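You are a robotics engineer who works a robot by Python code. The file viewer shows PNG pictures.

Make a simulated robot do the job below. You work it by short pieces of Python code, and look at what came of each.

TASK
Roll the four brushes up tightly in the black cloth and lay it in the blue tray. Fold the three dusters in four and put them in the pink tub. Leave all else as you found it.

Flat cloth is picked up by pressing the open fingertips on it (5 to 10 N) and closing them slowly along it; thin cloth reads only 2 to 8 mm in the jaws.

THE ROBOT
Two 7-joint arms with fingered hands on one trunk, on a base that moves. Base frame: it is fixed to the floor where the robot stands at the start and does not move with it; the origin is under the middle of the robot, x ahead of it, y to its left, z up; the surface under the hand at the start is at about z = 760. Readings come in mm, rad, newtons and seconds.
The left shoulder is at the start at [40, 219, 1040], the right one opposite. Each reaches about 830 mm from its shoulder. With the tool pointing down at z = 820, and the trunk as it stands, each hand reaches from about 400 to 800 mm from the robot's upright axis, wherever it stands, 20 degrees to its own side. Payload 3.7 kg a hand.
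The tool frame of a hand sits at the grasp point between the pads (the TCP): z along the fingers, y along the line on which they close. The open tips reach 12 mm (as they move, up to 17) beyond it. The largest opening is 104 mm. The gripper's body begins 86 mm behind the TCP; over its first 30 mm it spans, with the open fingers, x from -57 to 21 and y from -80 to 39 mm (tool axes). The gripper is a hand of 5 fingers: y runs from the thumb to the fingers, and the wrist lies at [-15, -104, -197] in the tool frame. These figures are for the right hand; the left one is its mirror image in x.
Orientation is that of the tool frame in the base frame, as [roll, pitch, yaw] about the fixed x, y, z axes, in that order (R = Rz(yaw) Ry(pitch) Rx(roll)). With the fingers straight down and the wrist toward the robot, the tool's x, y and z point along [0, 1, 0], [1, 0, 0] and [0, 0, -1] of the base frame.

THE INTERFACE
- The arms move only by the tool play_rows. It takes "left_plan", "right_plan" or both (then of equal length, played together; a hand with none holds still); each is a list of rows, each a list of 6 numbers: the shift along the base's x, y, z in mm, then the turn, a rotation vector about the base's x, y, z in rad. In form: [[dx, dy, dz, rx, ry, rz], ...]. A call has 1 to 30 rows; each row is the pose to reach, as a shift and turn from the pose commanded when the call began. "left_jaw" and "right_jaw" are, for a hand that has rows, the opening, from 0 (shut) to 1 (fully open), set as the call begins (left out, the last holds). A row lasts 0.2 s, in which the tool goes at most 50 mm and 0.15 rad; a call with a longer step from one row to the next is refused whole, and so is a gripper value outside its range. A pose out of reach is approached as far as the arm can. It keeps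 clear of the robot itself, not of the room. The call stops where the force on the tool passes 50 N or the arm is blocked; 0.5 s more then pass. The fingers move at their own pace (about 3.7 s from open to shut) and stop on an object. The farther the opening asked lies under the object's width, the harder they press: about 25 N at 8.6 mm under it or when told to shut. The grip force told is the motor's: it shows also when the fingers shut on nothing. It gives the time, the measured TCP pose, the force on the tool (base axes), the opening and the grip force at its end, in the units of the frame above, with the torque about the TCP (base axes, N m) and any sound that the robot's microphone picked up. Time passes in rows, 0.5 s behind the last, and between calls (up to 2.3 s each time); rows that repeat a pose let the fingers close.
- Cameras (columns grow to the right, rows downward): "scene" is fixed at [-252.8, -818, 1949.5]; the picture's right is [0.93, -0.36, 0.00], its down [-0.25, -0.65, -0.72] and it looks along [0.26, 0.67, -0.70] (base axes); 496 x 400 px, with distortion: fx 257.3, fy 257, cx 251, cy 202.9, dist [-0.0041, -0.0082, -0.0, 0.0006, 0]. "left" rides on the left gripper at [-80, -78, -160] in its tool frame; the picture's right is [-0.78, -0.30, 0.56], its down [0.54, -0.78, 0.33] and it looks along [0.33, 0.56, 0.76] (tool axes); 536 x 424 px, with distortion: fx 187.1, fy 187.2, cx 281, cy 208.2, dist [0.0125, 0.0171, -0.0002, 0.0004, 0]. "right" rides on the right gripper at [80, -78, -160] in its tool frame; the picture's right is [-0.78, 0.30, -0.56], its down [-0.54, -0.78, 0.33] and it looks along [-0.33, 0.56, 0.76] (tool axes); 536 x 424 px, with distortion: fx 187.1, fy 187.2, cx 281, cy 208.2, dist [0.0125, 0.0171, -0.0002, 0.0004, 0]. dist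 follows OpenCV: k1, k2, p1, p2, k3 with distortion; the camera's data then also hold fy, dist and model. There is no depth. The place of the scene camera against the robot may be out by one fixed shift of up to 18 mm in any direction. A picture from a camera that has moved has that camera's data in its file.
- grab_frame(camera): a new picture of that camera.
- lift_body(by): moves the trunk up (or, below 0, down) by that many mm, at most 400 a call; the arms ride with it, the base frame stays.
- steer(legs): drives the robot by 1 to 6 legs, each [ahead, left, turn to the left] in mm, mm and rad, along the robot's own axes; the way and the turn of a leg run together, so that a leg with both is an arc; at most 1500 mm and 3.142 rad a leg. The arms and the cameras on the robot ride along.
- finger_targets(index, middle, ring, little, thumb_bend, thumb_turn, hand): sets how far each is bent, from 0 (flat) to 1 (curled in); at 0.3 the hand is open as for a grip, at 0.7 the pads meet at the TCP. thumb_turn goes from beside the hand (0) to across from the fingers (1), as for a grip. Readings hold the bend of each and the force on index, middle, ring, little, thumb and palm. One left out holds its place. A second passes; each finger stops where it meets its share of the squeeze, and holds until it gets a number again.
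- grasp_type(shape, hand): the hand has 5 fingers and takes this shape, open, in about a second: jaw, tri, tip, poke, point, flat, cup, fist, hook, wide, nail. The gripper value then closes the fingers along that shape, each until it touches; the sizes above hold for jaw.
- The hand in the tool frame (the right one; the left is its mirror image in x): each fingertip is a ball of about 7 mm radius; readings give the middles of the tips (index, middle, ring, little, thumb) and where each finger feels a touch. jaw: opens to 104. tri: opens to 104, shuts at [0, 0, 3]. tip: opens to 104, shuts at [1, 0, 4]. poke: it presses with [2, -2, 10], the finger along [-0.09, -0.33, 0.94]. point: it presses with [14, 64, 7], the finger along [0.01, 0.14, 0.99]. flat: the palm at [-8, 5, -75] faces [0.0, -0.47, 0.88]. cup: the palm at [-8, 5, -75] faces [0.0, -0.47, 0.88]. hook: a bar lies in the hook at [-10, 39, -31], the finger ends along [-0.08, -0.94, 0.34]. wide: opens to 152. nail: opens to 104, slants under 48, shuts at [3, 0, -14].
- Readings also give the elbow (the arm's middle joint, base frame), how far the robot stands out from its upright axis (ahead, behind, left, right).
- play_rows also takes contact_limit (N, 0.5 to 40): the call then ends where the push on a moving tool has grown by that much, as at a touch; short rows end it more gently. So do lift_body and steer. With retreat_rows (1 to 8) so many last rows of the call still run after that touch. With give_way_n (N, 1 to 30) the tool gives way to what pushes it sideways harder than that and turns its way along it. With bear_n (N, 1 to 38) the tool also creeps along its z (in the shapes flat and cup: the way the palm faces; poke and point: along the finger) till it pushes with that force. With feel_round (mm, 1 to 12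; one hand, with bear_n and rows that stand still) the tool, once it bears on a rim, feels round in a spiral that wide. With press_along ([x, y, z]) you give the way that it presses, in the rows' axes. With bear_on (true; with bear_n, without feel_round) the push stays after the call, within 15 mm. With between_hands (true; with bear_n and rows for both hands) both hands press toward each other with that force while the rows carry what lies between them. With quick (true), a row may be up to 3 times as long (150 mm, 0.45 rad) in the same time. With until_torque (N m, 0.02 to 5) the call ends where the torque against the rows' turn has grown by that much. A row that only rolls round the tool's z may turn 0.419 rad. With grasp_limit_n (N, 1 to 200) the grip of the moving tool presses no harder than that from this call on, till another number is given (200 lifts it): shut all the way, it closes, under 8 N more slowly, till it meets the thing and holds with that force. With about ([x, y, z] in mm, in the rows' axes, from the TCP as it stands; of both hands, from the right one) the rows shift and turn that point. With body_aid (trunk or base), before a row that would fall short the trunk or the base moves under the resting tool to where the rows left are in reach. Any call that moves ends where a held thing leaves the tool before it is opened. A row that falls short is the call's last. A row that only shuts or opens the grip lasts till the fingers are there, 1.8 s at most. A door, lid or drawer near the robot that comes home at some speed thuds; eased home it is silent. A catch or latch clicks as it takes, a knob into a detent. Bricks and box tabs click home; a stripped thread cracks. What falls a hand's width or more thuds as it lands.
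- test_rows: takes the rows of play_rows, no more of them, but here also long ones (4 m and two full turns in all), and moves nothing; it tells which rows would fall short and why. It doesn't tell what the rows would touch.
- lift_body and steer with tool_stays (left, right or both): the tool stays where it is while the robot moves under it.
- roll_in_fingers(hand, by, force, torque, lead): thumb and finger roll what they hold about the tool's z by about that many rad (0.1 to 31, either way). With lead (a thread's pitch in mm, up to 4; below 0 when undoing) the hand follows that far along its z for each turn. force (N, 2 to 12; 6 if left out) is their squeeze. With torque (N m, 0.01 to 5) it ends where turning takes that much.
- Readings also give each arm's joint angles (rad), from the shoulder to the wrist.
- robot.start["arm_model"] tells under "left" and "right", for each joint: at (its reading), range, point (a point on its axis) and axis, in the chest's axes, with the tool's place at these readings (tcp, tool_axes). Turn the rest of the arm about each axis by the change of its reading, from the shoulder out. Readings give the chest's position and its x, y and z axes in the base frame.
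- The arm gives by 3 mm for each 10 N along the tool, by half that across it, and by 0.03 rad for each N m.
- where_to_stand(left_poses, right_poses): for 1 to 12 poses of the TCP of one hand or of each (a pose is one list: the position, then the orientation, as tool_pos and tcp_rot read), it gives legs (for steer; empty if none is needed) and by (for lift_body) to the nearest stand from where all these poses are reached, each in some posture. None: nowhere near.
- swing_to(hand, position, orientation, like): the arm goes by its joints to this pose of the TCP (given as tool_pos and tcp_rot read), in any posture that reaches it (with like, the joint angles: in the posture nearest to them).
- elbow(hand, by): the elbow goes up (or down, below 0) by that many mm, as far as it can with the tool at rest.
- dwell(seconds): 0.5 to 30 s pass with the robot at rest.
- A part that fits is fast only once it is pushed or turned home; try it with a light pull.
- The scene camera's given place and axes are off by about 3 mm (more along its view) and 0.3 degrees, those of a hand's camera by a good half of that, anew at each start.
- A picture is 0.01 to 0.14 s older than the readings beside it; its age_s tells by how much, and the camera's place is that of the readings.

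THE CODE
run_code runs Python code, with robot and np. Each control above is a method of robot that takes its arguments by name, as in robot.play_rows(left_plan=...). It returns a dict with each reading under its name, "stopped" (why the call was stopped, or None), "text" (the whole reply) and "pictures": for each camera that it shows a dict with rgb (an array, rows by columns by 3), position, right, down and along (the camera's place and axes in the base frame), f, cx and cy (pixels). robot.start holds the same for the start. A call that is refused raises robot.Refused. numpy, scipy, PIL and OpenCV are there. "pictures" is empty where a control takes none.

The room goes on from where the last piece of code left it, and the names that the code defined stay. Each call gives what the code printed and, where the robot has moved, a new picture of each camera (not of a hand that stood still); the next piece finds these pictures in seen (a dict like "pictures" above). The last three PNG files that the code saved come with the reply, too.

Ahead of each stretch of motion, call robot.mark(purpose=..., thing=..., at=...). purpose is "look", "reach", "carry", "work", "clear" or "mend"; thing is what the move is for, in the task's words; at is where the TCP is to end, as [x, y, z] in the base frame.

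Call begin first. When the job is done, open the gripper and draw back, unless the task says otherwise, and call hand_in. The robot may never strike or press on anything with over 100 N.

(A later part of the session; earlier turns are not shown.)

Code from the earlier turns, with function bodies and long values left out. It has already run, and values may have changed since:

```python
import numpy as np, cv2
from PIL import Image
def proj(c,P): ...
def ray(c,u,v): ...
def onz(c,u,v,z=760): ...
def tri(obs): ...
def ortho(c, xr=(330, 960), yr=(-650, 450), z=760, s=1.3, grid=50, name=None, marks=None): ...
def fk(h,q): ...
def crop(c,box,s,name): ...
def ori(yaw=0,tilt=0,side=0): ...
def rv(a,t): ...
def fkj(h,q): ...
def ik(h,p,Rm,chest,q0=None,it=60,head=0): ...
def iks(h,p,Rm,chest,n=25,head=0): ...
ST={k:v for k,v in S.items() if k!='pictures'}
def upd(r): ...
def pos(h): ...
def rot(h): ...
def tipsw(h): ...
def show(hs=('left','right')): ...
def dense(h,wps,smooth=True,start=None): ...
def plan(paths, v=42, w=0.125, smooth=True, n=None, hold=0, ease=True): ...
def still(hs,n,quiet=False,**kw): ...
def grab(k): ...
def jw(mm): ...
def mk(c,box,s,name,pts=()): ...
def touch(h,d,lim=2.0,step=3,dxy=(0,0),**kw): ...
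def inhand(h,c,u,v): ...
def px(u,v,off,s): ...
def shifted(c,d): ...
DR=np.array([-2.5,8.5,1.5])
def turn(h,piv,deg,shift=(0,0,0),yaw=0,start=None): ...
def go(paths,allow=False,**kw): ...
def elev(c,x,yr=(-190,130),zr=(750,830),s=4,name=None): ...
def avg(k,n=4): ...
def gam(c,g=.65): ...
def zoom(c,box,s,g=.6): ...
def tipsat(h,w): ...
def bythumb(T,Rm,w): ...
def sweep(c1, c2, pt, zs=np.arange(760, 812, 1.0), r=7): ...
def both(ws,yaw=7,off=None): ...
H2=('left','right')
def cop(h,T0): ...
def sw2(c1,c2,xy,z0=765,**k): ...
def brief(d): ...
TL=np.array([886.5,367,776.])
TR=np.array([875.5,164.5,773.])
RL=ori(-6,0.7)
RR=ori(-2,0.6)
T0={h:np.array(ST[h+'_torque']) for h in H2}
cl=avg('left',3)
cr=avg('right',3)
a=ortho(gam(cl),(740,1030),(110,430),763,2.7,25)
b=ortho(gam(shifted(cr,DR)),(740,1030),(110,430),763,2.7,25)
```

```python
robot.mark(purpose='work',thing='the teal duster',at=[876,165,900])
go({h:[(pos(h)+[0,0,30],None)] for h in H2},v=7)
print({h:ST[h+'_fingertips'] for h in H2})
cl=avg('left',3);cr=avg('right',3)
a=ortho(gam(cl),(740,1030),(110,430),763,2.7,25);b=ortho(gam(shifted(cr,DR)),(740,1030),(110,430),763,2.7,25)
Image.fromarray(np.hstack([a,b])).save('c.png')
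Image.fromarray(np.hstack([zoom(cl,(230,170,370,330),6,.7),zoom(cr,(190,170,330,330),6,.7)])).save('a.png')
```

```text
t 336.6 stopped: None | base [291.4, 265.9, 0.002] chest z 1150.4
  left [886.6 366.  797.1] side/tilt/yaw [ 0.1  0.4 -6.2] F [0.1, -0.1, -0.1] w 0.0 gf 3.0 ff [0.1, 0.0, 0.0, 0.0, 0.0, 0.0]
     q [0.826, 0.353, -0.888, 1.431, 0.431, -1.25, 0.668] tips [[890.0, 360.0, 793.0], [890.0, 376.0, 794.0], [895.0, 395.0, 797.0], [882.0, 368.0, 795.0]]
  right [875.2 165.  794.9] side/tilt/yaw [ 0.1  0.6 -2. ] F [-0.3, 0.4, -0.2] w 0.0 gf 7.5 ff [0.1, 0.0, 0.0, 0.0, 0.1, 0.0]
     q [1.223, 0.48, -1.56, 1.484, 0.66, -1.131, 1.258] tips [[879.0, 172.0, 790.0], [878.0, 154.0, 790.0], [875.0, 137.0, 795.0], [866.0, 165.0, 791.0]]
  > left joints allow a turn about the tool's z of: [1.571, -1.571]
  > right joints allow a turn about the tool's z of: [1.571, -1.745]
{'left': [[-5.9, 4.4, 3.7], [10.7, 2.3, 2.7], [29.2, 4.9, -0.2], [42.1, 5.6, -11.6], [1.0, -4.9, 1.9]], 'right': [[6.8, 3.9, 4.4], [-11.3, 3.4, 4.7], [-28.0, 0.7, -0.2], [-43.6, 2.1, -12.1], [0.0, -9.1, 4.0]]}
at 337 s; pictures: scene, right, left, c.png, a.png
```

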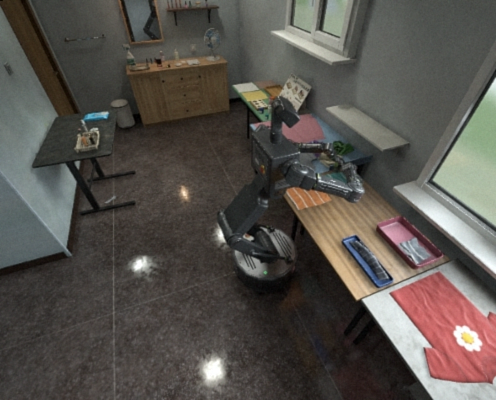

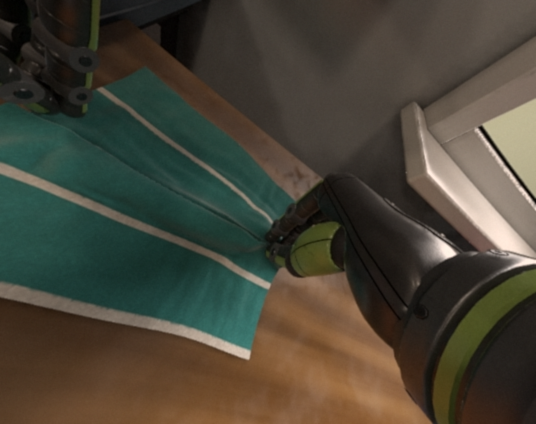

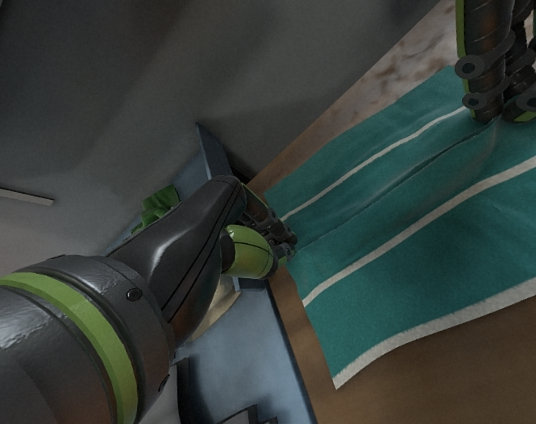

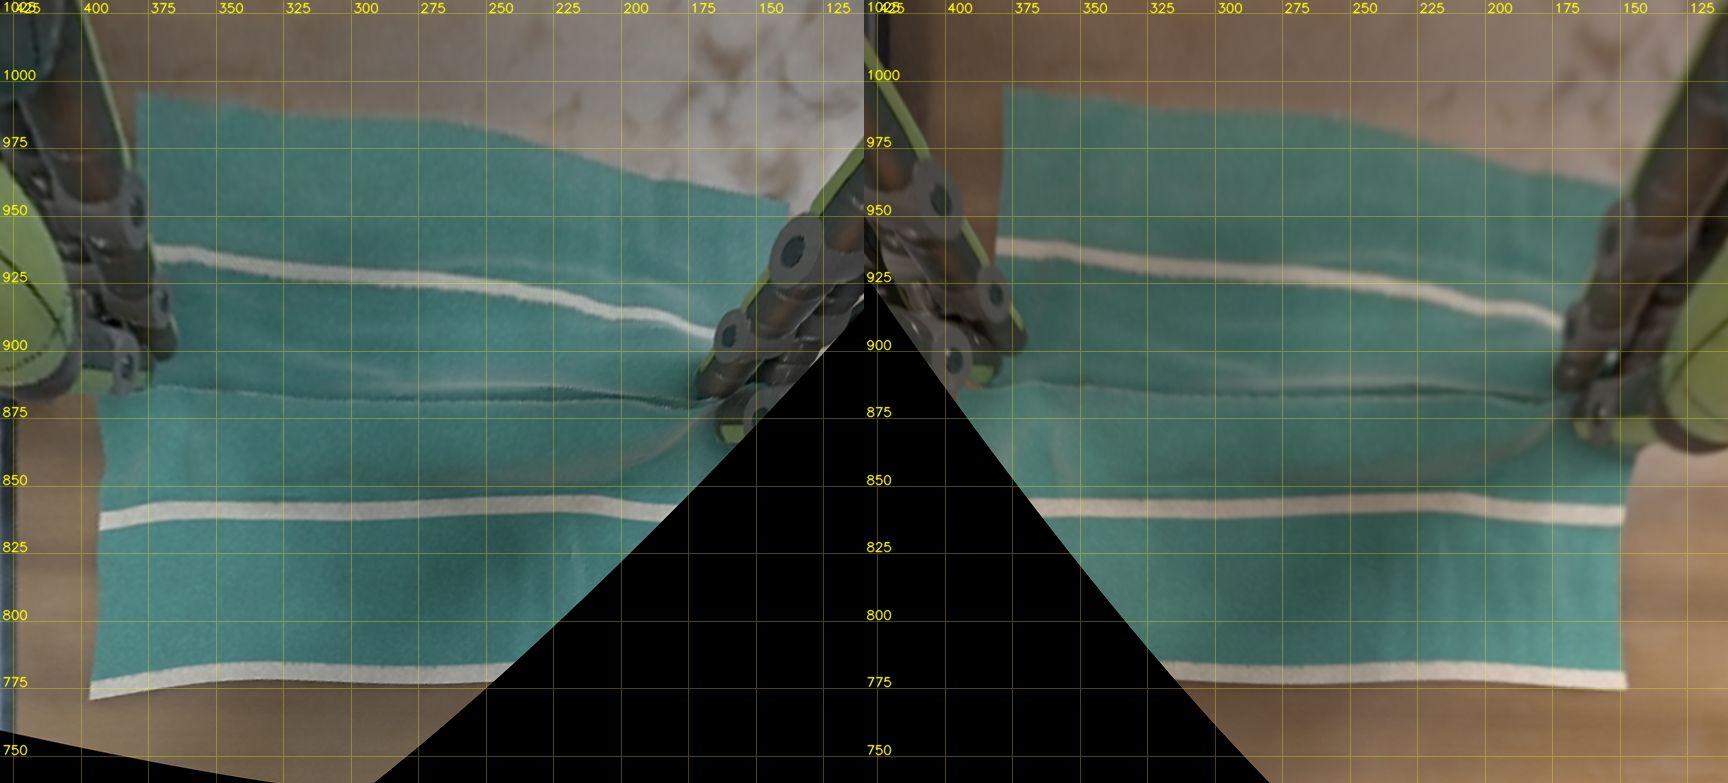

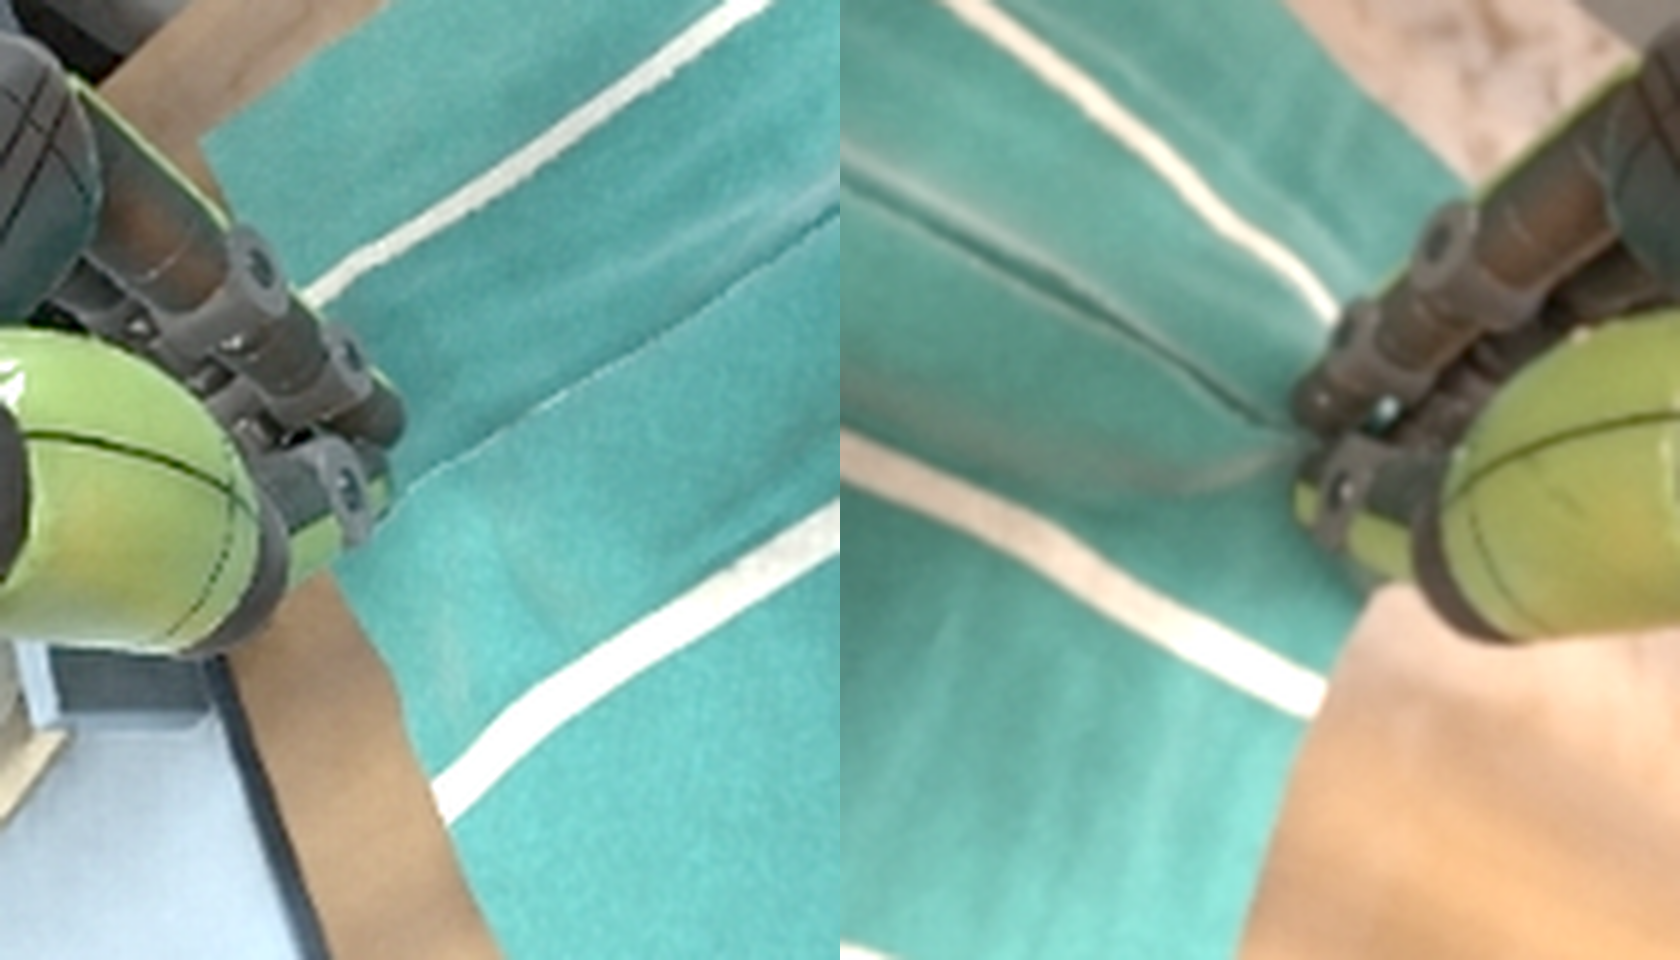

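```python
robot.mark(purpose='mend',thing='the teal duster',at=[886,356,772])
RL=ori(-10,0.9)
go({'left':[((886,360,796),RL),((886,357,790),RL),((886,356,776),RL)]},n=6,left_jaw=jw(34))
T0['left']=np.array(ST['left_torque'])
still(('left',),5,bear_n=8)
print(cop('left',T0['left']))
cl=avg('left',3);cr=avg('right',3)
a=ortho(gam(cl),(740,1030),(110,430),763,2.7,25,marks=tipsw('left'));b=ortho(gam(shifted(cr,DR)),(740,1030),(110,430),763,2.7,25,marks=tipsw('left'))
Image.fromarray(np.hstack([a,b])).save('c.png')
```

```text
t 338.3 stopped: None | base [291.4, 265.9, 0.002] chest z 1150.4
  left [885.3 356.2 775.7] side/tilt/yaw [-0.1  1.1 -9.8] F [-0.5, 0.4, 0.2] w 33.4 gf 0.1 ff [0.1, 0.0, 0.0, 0.0, 0.0, 0.0]
     q [0.812, 0.332, -0.902, 1.374, 0.454, -1.18, 0.606] tips [[909.0, 346.0, 771.0], [911.0, 362.0, 772.0], [914.0, 379.0, 775.0], [860.0, 360.0, 773.0]]
  > left joints allow a turn about the tool's z of: [1.396, -1.571]
t 339.8 stopped: None | base [291.4, 265.9, 0.002] chest z 1150.2
  left [886.6 356.1 771. ] side/tilt/yaw [-0.1  0.6 -9.7] F [-0.6, 0.8, 8.4] w 34.8 gf 0.1 ff [0.0, 0.0, 0.0, 0.0, 0.0, 0.1]
     q [0.803, 0.33, -0.902, 1.361, 0.443, -1.157, 0.606] tips [[909.0, 346.0, 767.0], [912.0, 364.0, 768.0], [916.0, 379.0, 770.0], [862.0, 360.0, 768.0]]
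  > left joints allow a turn about the tool's z of: [1.396, -1.571]
-0.4
at 340 s; pictures: scene, left, c.png
```

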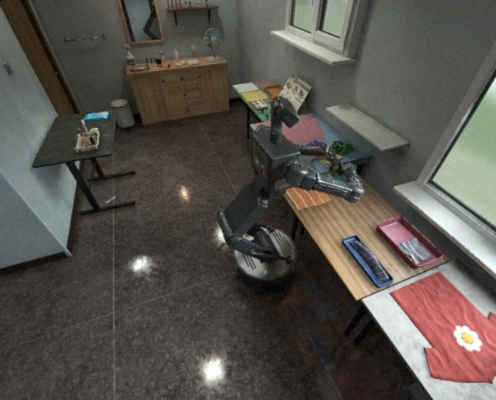

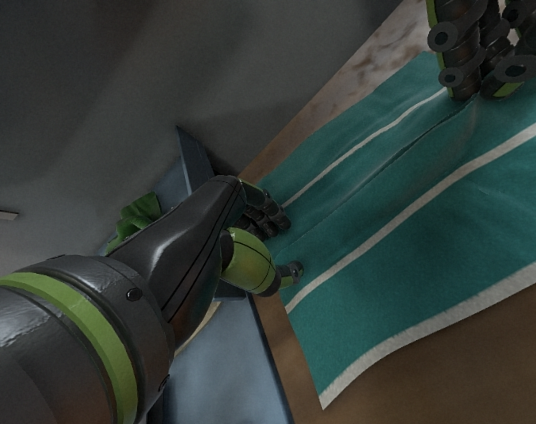

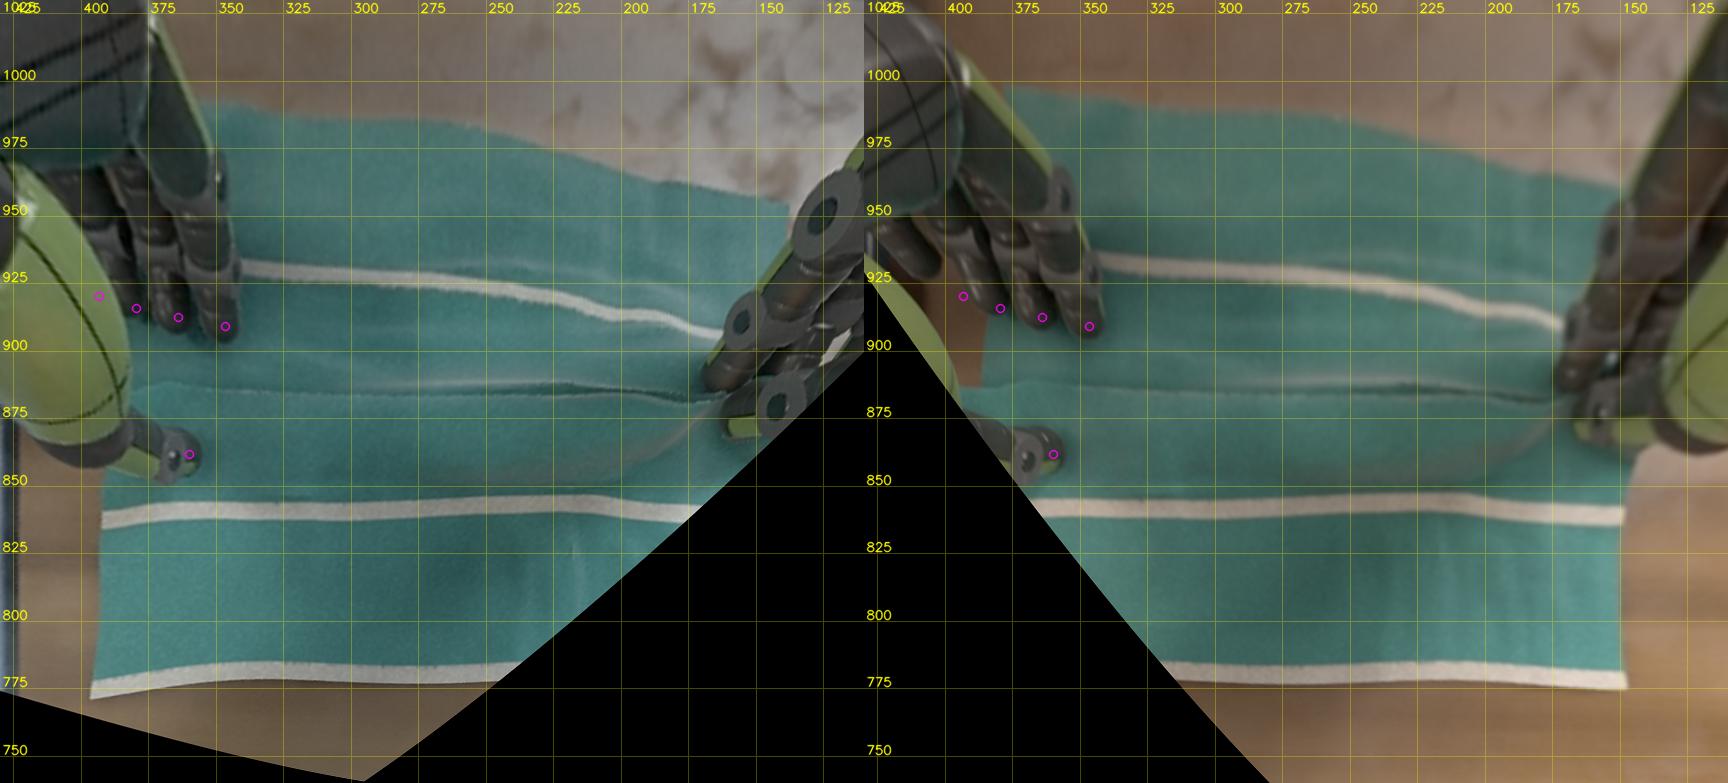

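```python
still(('left',),10,bear_n=8,left_jaw=0,grasp_limit_n=7)
print(ST['left_fingertips'])
cl=avg('left',3);cr=avg('right',3)
a=ortho(gam(cl),(740,1030),(110,430),763,2.7,25);b=ortho(gam(shifted(cr,DR)),(740,1030),(110,430),763,2.7,25)
Image.fromarray(np.hstack([a,b])).save('c.png')
Image.fromarray(np.hstack([zoom(cl,(230,170,370,330),6,.7),zoom(cr,(0,40,140,200),6,.7)])).save('a.png')
```

```text
t 343.5 stopped: None | base [291.4, 265.9, 0.002] chest z 1150.2
  left [886.8 356.3 772.3] side/tilt/yaw [ 0.   0.8 -9.8] F [-0.3, 0.3, 8.1] w 0.0 gf 7.3 ff [0.1, 0.1, 0.0, 0.1, 0.0, 0.0]
     q [0.806, 0.328, -0.902, 1.36, 0.445, -1.164, 0.602] tips [[890.0, 348.0, 767.0], [893.0, 367.0, 768.0], [892.0, 384.0, 772.0], [878.0, 357.0, 768.0]]
  > left joints allow a turn about the tool's z of: [1.396, -1.571]
[[-7.2, 4.9, 5.0], [11.2, 4.6, 3.9], [28.5, 0.2, 0.4], [43.1, 2.0, -12.3], [-1.2, -8.8, 4.4]]
at 344 s; pictures: scene, left, c.png, a.png
```

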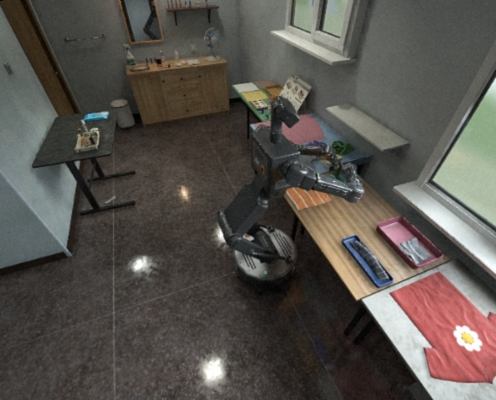

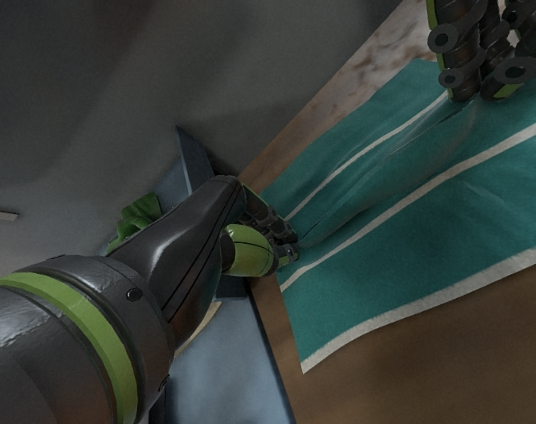

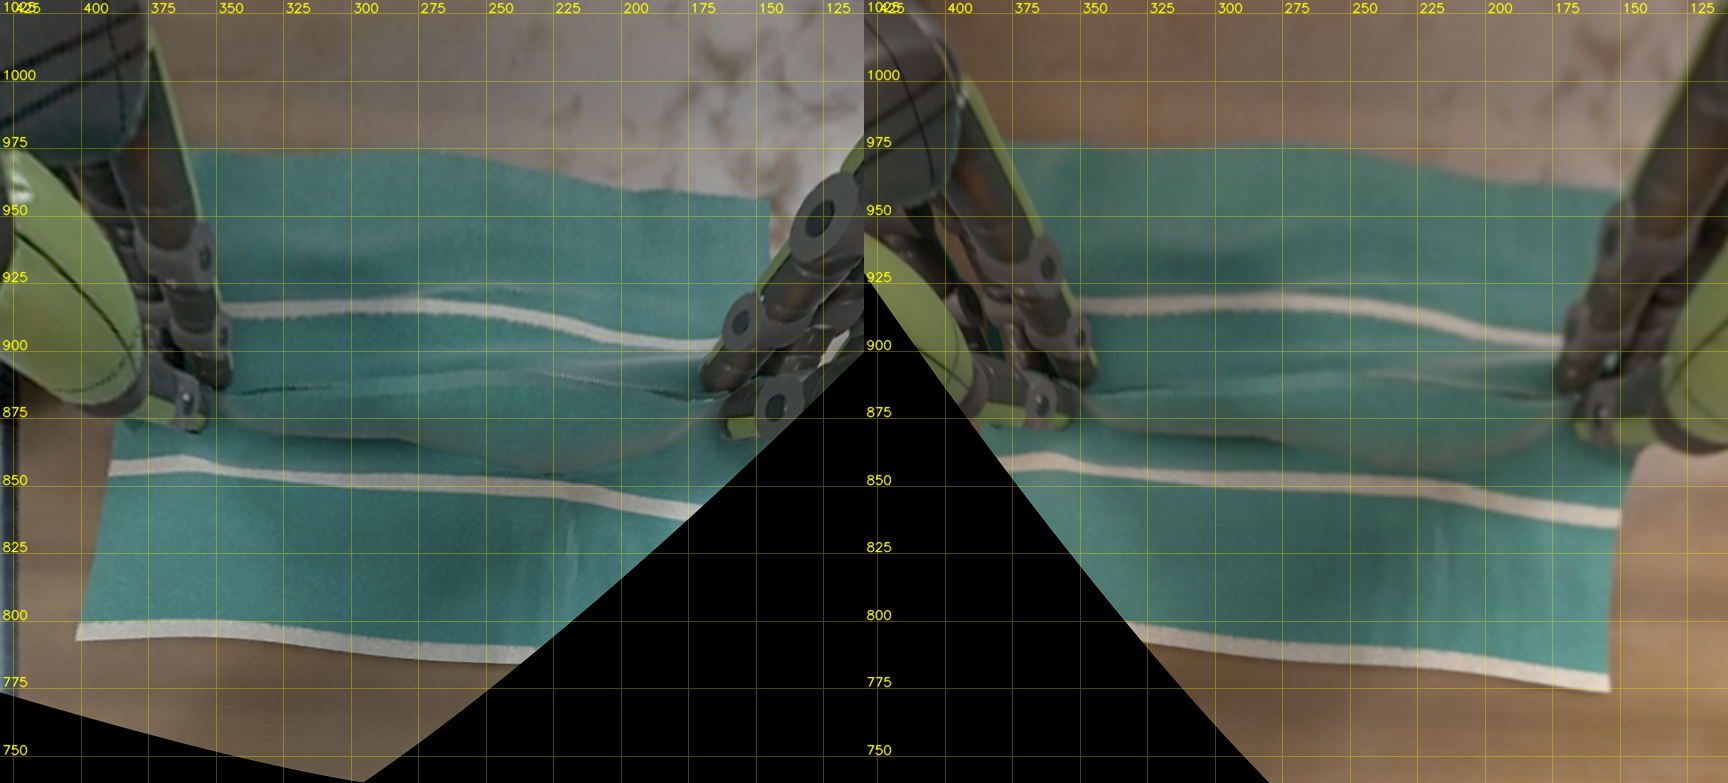

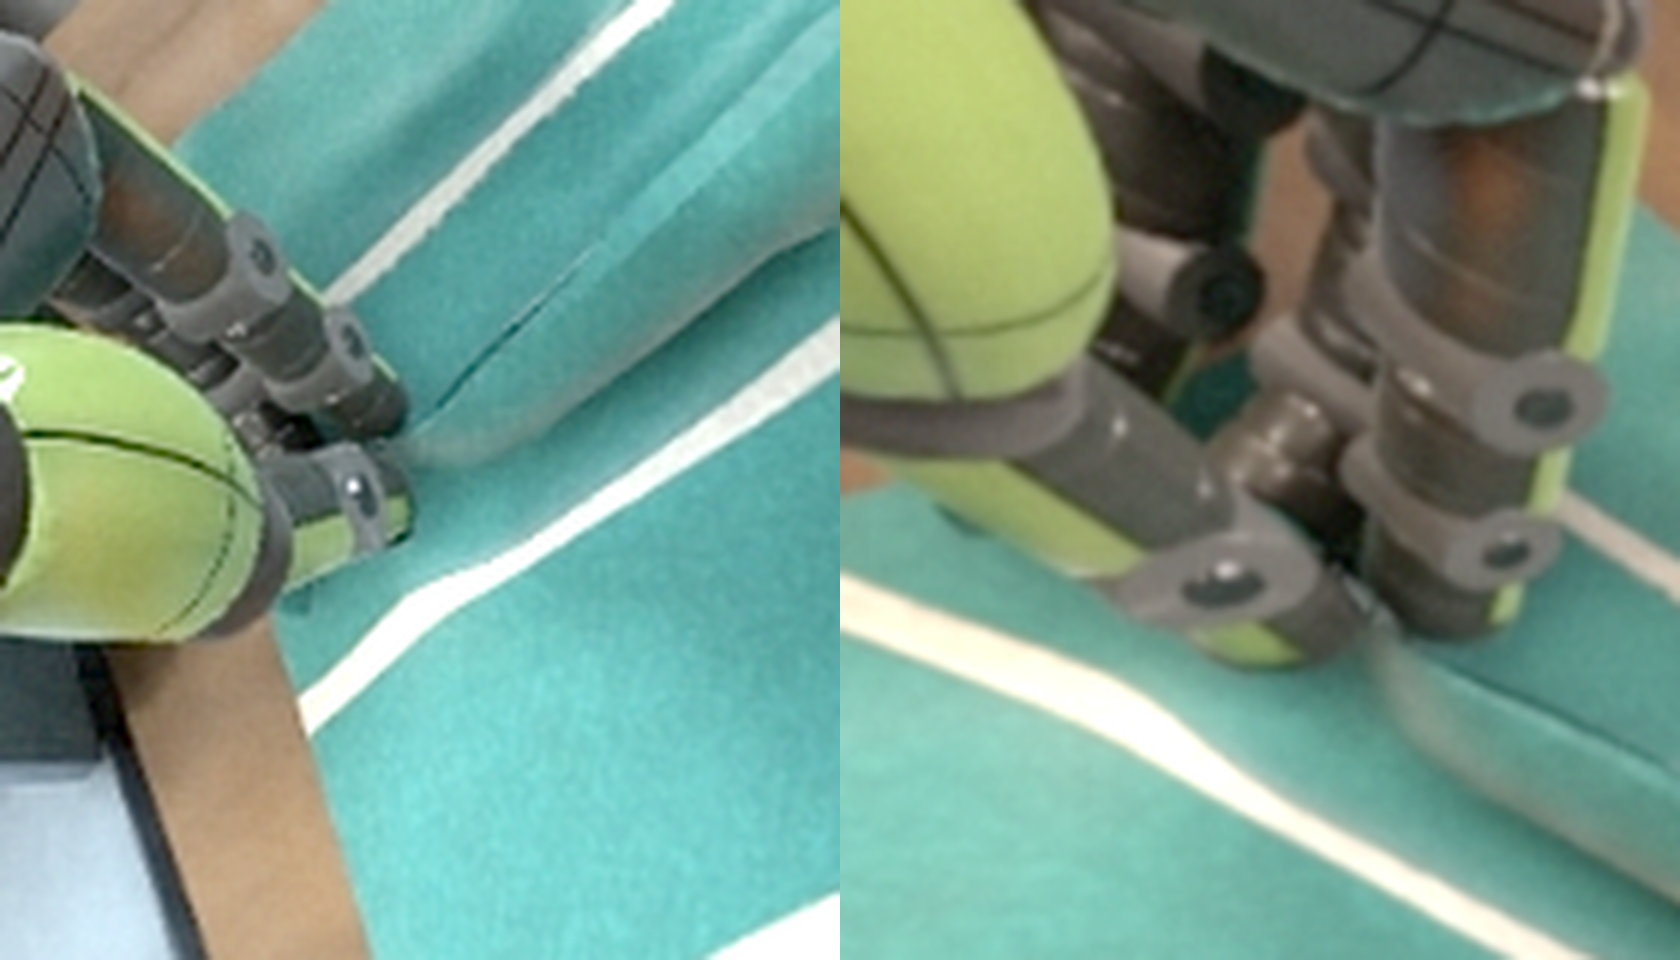

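```python
robot.mark(purpose='work',thing='the teal duster',at=[876,165,900])
go({'left':[((886,357,812),ori(-8,0.5))],'right':[((875.5,165,810),ori(-2,0.5))]},v=9)
print({h:ST[h+'_fingertips'] for h in H2})
cl=avg('left',3);cr=avg('right',3)
a=ortho(gam(cl),(740,1030),(110,430),763,2.7,25);b=ortho(gam(shifted(cr,DR)),(740,1030),(110,430),763,2.7,25)
Image.fromarray(np.hstack([a,b])).save('c.png')
```

```text
t 345.0 stopped: None | base [291.4, 265.9, 0.002] chest z 1150.4
  left [884.7 356.6 807.6] side/tilt/yaw [-0.2  0.9 -7.9] F [-0.4, -0.2, 0.2] w 0.0 gf 6.9 ff [0.0, 0.0, 0.0, 0.0, 0.0, 0.0]
     q [0.838, 0.339, -0.876, 1.442, 0.454, -1.274, 0.639] tips [[888.0, 349.0, 803.0], [891.0, 367.0, 803.0], [889.0, 385.0, 807.0], [876.0, 357.0, 803.0]]
  right [876.1 164.8 810.4] side/tilt/yaw [ 0.1  0.5 -2. ] F [0.1, 0.4, 0.3] w 0.0 gf 7.2 ff [0.1, 0.1, 0.1, 0.0, 0.0, 0.0]
     q [1.244, 0.49, -1.545, 1.506, 0.682, -1.161, 1.246] tips [[880.0, 171.0, 806.0], [879.0, 153.0, 806.0], [876.0, 137.0, 811.0], [867.0, 165.0, 806.0]]
  > left joints allow a turn about the tool's z of: [1.571, -1.745]
  > right joints allow a turn about the tool's z of: [1.571, -1.92]
{'left': [[-7.2, 4.9, 5.0], [11.0, 4.8, 4.4], [28.5, 0.2, 0.4], [43.1, 2.0, -12.3], [-1.2, -8.8, 4.4]], 'right': [[6.8, 3.9, 4.4], [-11.3, 3.4, 4.7], [-28.0, 0.7, -0.2], [-43.6, 2.1, -12.1], [0.0, -9.1, 4.0]]}
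at 345 s; pictures: scene, right, left, c.png
```

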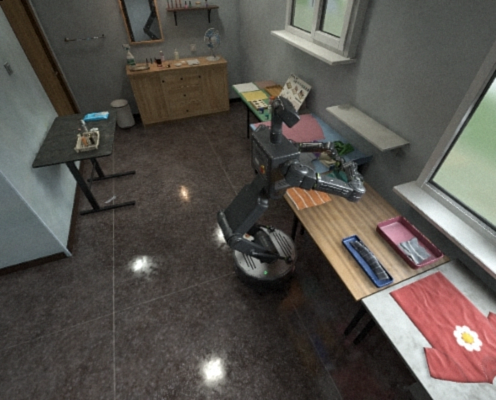

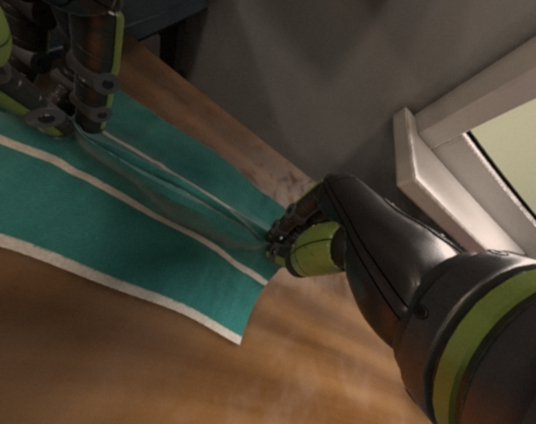

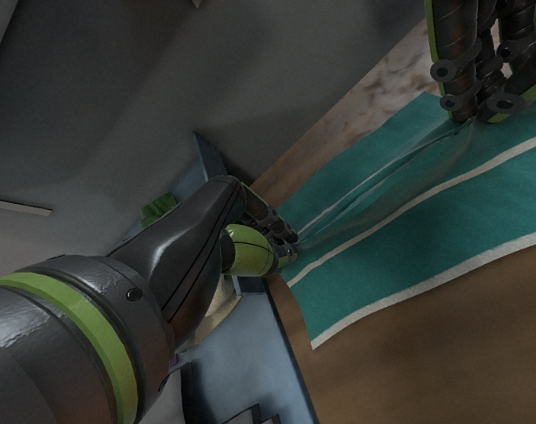

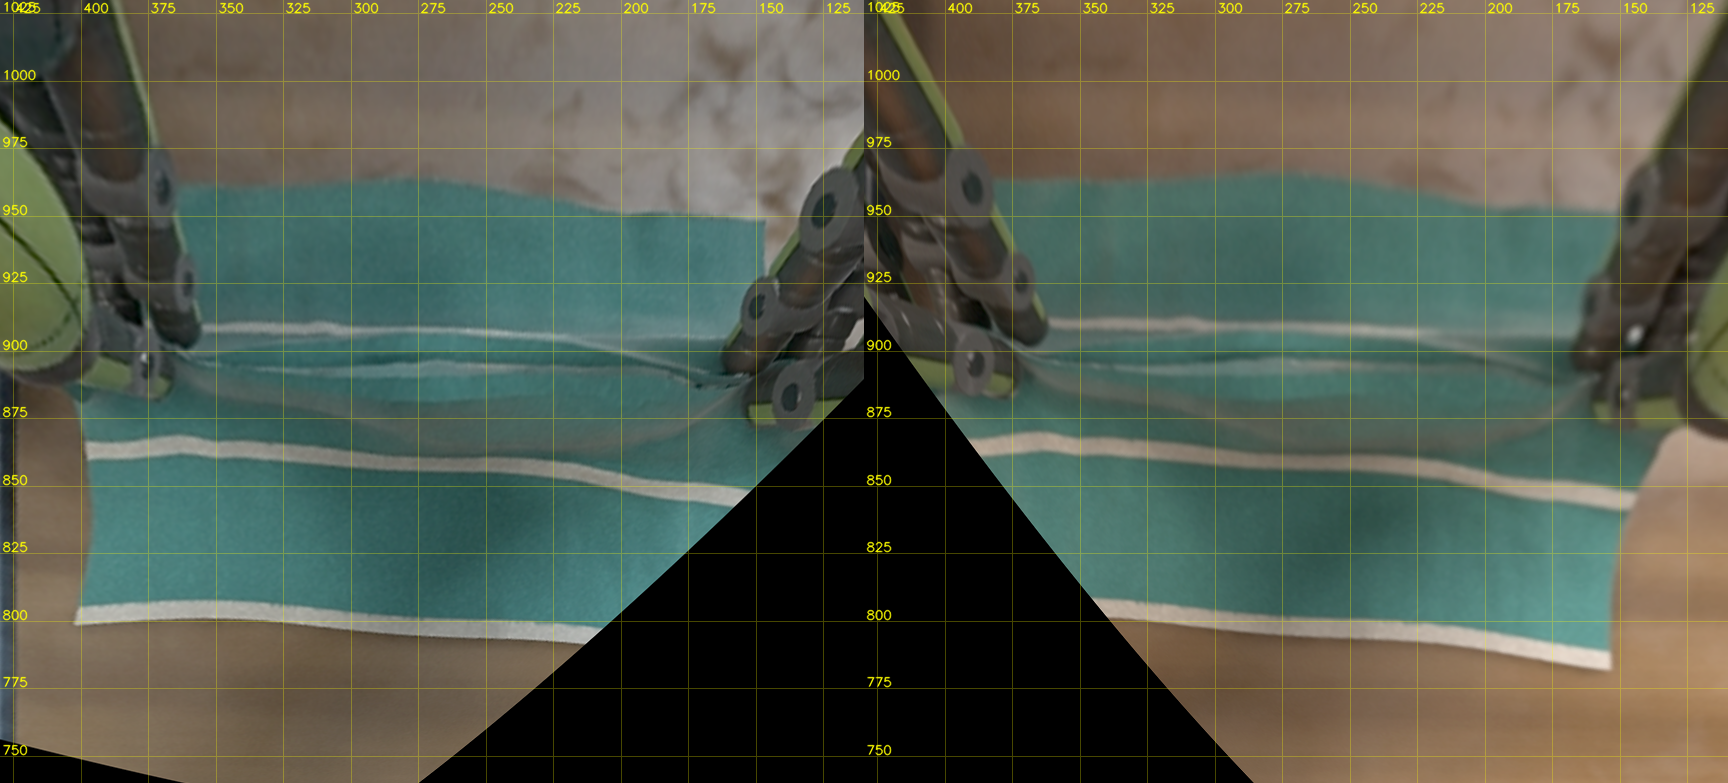

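```python
W=[(888,858,-2,.4),(884,886,-6,.8),(850,864,-14,1),(810,829,-23,1),(776,799,-31,1),(748,783,-35,1)]
def pair(W,yl,yr,sk,yawl,yawr):
    L=[];Rr=[]
    for x,z,t,f in W:
        L.append((np.array([x+sk*(1-f)/2,yl-8*f,z]),ori(yawl+4*f,t)))
        Rr.append((np.array([x-sk*(1-f)/2,yr-8*f,z])-DR,ori(yawr+4*f,t)))
    return {'left':L,'right':Rr}
PP=pair(W,357,173.3,12,-8,-2)
go(PP,v=15,test=True)
ch=np.array(ST['chest position'])
for yaw in (80,90,100):
    e=ik('right',(800,255,772),ori(yaw,0.5),ch,ST['right_joint angles']);print(yaw,round(e[0],1),e[1].round(2),e[2].round(0),round(e[3],2))
```

```text
19 rows every row is in reach
left fingertips at the last pose, as now bent (base frame): [[755.0, 342.0, 781.0], [756.0, 360.0, 782.0], [750.0, 377.0, 783.0], [746.0, 392.0, 794.0], [743.0, 349.0, 774.0]]
right fingertips at the last pose, as now bent (base frame): [[756.0, 164.0, 779.0], [757.0, 146.0, 779.0], [751.0, 130.0, 781.0], [746.0, 114.0, 792.0], [745.0, 156.0, 773.0]]
80 0.0 [ 1.    0.38 -1.24  1.3   1.42 -0.99 -0.67] [591. -56. 995.] 0.78
90 0.0 [ 1.01  0.33 -1.2   1.2   1.52 -1.09 -0.92] [596. -42. 995.] 0.73
100 0.0 [ 1.03  0.28 -1.19  1.09  1.59 -1.2  -1.15] [603. -24. 999.] 0.68
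at 345 s; pictures: scene
```

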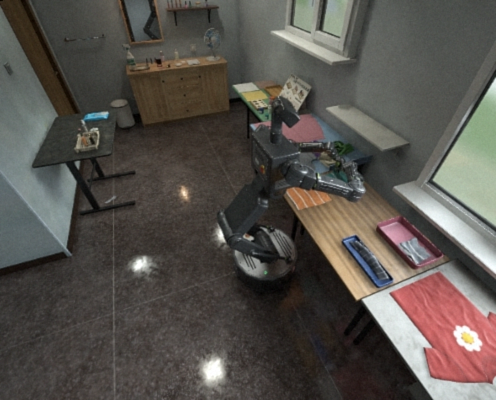

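```python
robot.mark(purpose='work',thing='the teal duster',at=[750,157,782])
go(PP,v=14)
cl=avg('left',3);cr=avg('right',3)
a=ortho(gam(cl),(690,960),(100,420),764,2.7,25);b=ortho(gam(shifted(cr,DR)),(690,960),(100,420),764,2.7,25)
Image.fromarray(np.hstack([a,b])).save('c.png')
Image.fromarray(np.hstack([zoom(cl,(230,60,536,330),2.9,.7),zoom(cr,(0,60,306,330),2.9,.7)])).save('a.png')
```

```text
t 349.5 stopped: None | base [291.4, 265.9, 0.002] chest z 1150.7
  left [747.9 349.2 782.5] side/tilt/yaw [  0.2 -35.1  -4.3] F [-0.2, 0.1, 0.3] w 0.0 gf 7.0 ff [0.0, 0.0, 0.0, 0.1, 0.1, 0.0]
     q [0.248, 0.555, -1.045, 2.012, -0.689, -1.077, 1.316] tips [[755.0, 342.0, 783.0], [755.0, 360.0, 782.0], [750.0, 378.0, 782.0], [743.0, 348.0, 774.0]]
  right [750.  156.9 781.8] side/tilt/yaw [ -0.1 -35.1   2.1] F [0.3, 0.6, 0.0] w 0.0 gf 7.4 ff [0.1, 0.0, 0.1, 0.0, 0.0, 0.1]
     q [0.855, 0.689, -1.772, 2.028, -0.538, -1.41, 1.815] tips [[755.0, 164.0, 780.0], [756.0, 146.0, 780.0], [751.0, 129.0, 782.0], [745.0, 157.0, 773.0]]
  > left joints allow a turn about the tool's z of: [1.92, -1.396]
  > right joints allow a turn about the tool's z of: [1.92, -1.92]
at 349 s; pictures: scene, right, left, c.png, a.png
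```

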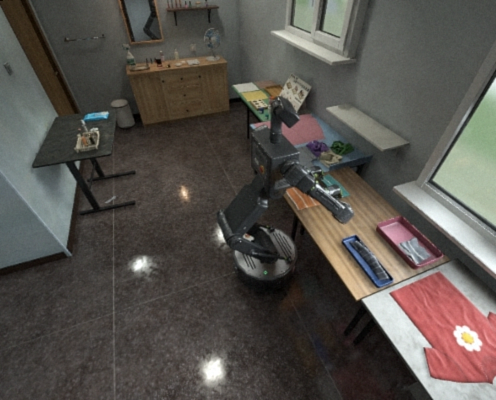

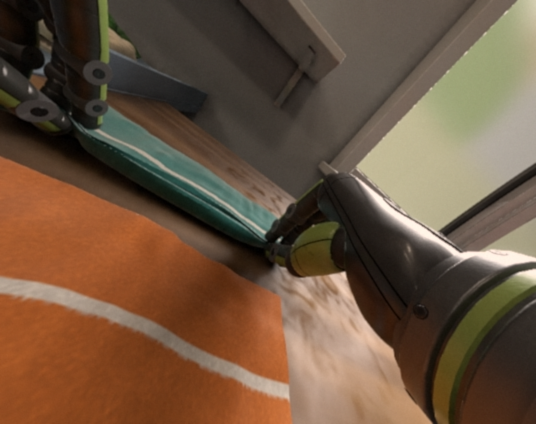

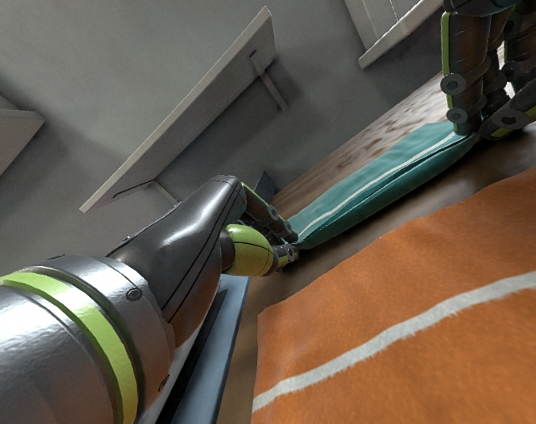

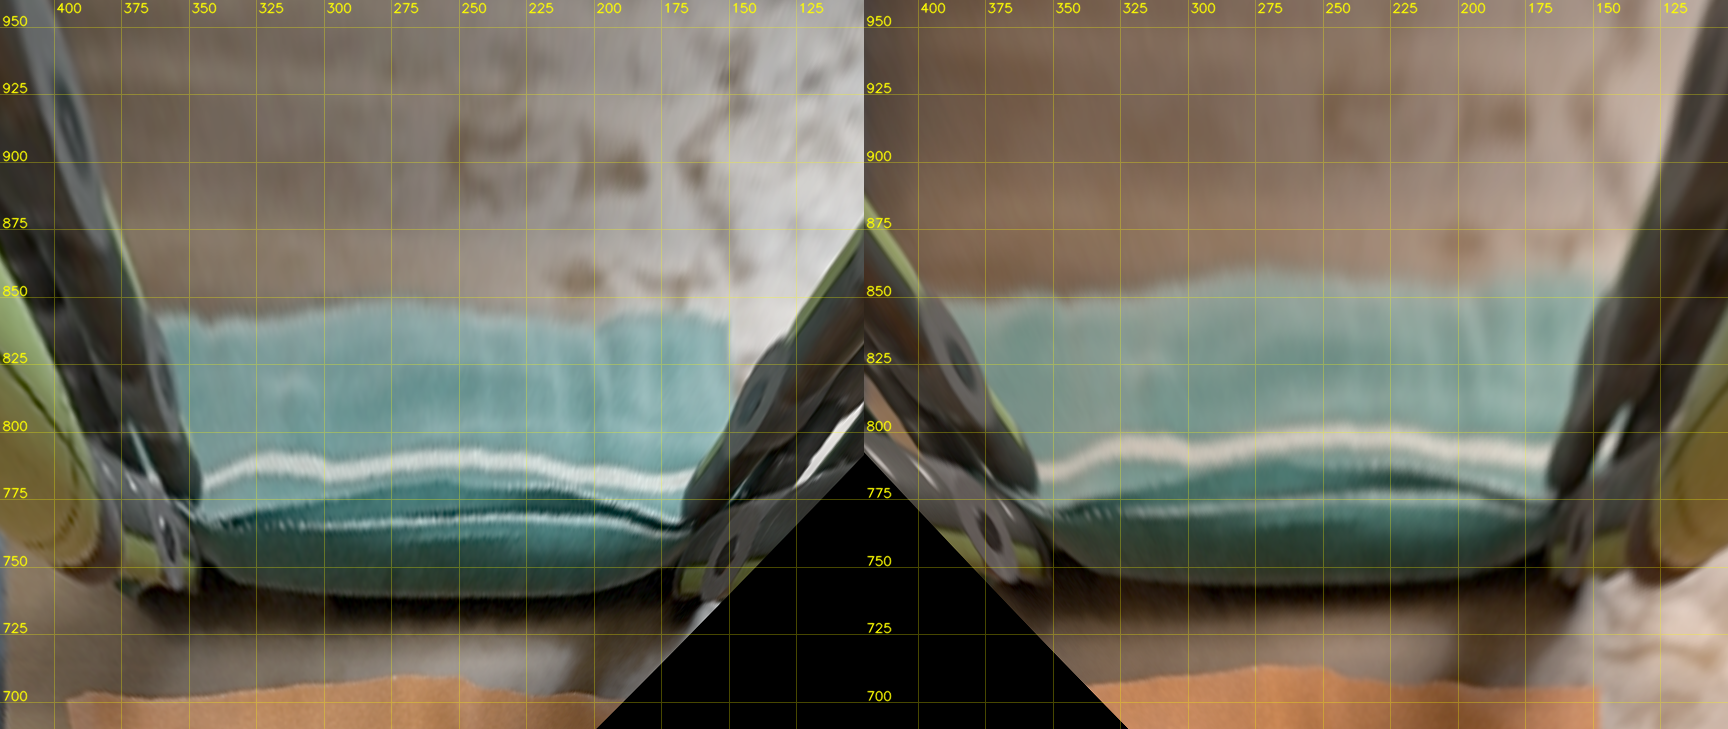

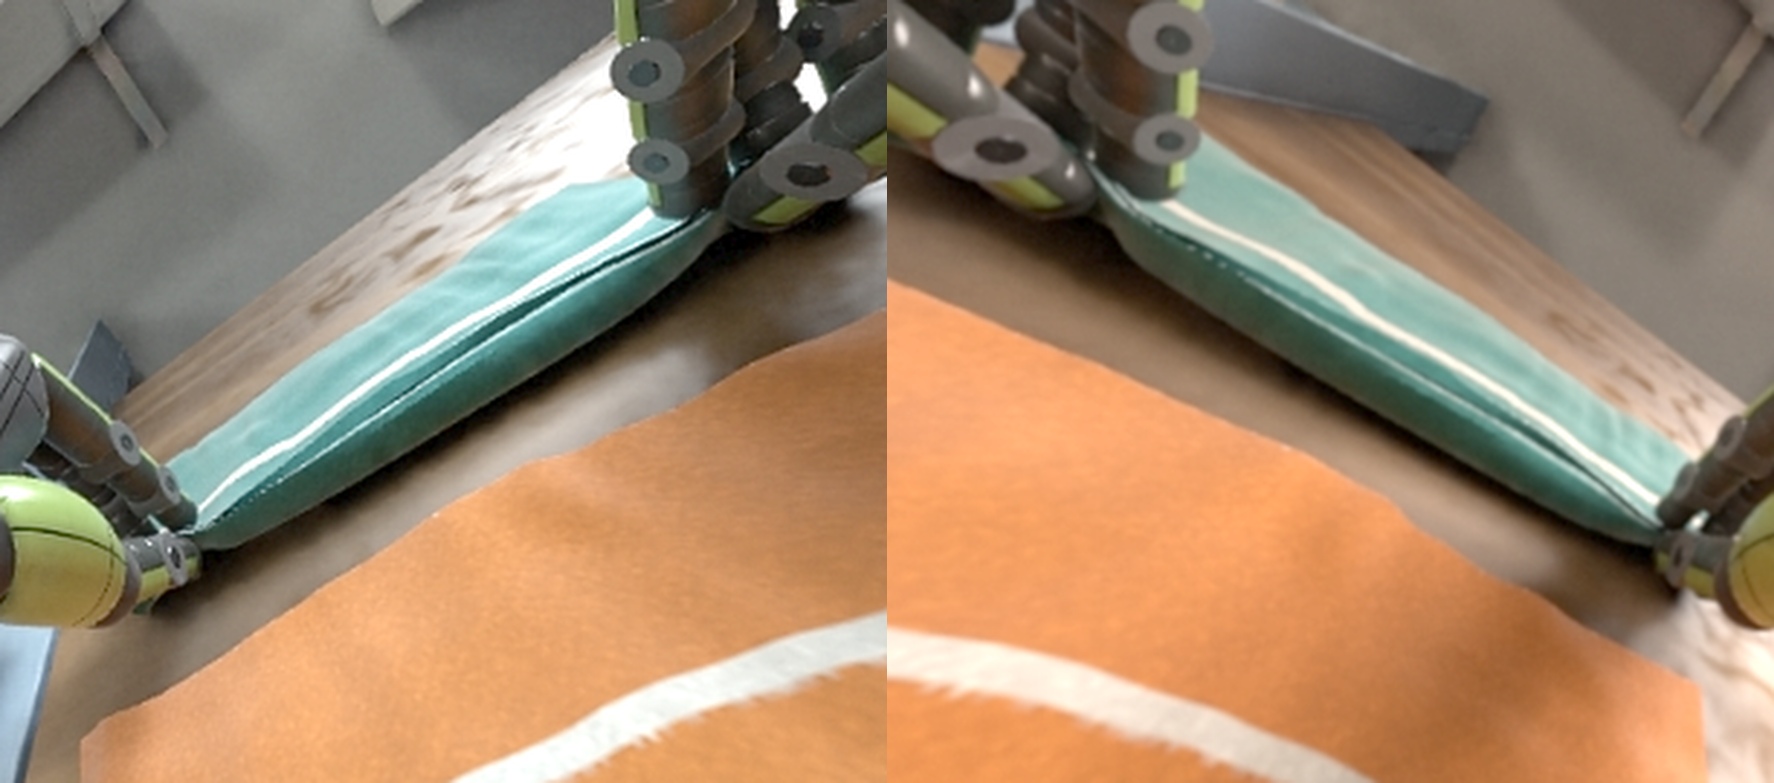

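```python
robot.mark(purpose='clear',thing='the teal duster',at=[724,157,798])
rows=[[0,0,1,0,0,0],[-1,0,3,0,0,0],[-2,0,4,0,0,0],[-4,0,5,0,0,0],[-8,0,7,0,0,0],[-14,0,10,0,0,0],[-22,0,16,0,0.03,0]]
r=upd(robot.play_rows(left_plan=rows,right_plan=rows,left_jaw=jw(24),right_jaw=jw(24)))
robot.mark(purpose='reach',thing='the teal duster',at=[797,248,835])
PR=[((735,170,835),ori(18,-22)),((770,215,852),ori(55,-9)),((797,248,838),ori(90,0.6))]
PL=[((730,362,838),ori(-10,-22)),((745,410,872),ori(-18,-9)),((760,450,882),ori(-25,0))]
go({'right':PR,'left':PL},right_jaw=jw(40),left_jaw=jw(40))
cl=avg('left',3);cr=avg('right',3)
a=ortho(gam(cl),(690,900),(100,420),764,2.7,25);b=ortho(gam(shifted(cr,DR)),(690,900),(100,420),764,2.7,25)
Image.fromarray(np.hstack([a,b])).save('c.png')
Image.fromarray(np.hstack([zoom(cl,(230,100,536,370),2.9,.7),zoom(cr,(100,100,406,370),2.9,.7)])).save('a.png')
```

```text
t 356.1 stopped: None | base [291.4, 265.9, 0.002] chest z 1150.6
  right [798.  247.7 837.8] side/tilt/yaw [ 0.1  0.5 89.8] F [0.3, 0.5, 0.1] w 39.1 gf 0.1 ff [0.1, 0.0, 0.0, 0.0, 0.1, 0.1]
     q [1.52, 0.422, -1.871, 1.349, 2.121, -0.782, -0.925] tips [[792.0, 275.0, 834.0], [809.0, 275.0, 834.0], [825.0, 275.0, 838.0], [798.0, 219.0, 835.0]]
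  left [760.2 449.7 881.7] side/tilt/yaw [  0.   -0.1 -24.7] F [-0.1, -0.2, 0.4] w 41.0 gf 0.0 ff [0.0, 0.0, 0.0, 0.0, 0.0, 0.0]
     q [0.763, 0.897, -0.817, 2.068, 0.873, -1.269, 0.501] tips [[783.0, 433.0, 877.0], [790.0, 448.0, 878.0], [798.0, 463.0, 882.0], [734.0, 461.0, 878.0]]
  > left joints allow a turn about the tool's z of: [3.491, -1.047]
  > right joints allow a turn about the tool's z of: [0.349, -1.222]
at 356 s; pictures: scene, right, left, c.png, a.png
```

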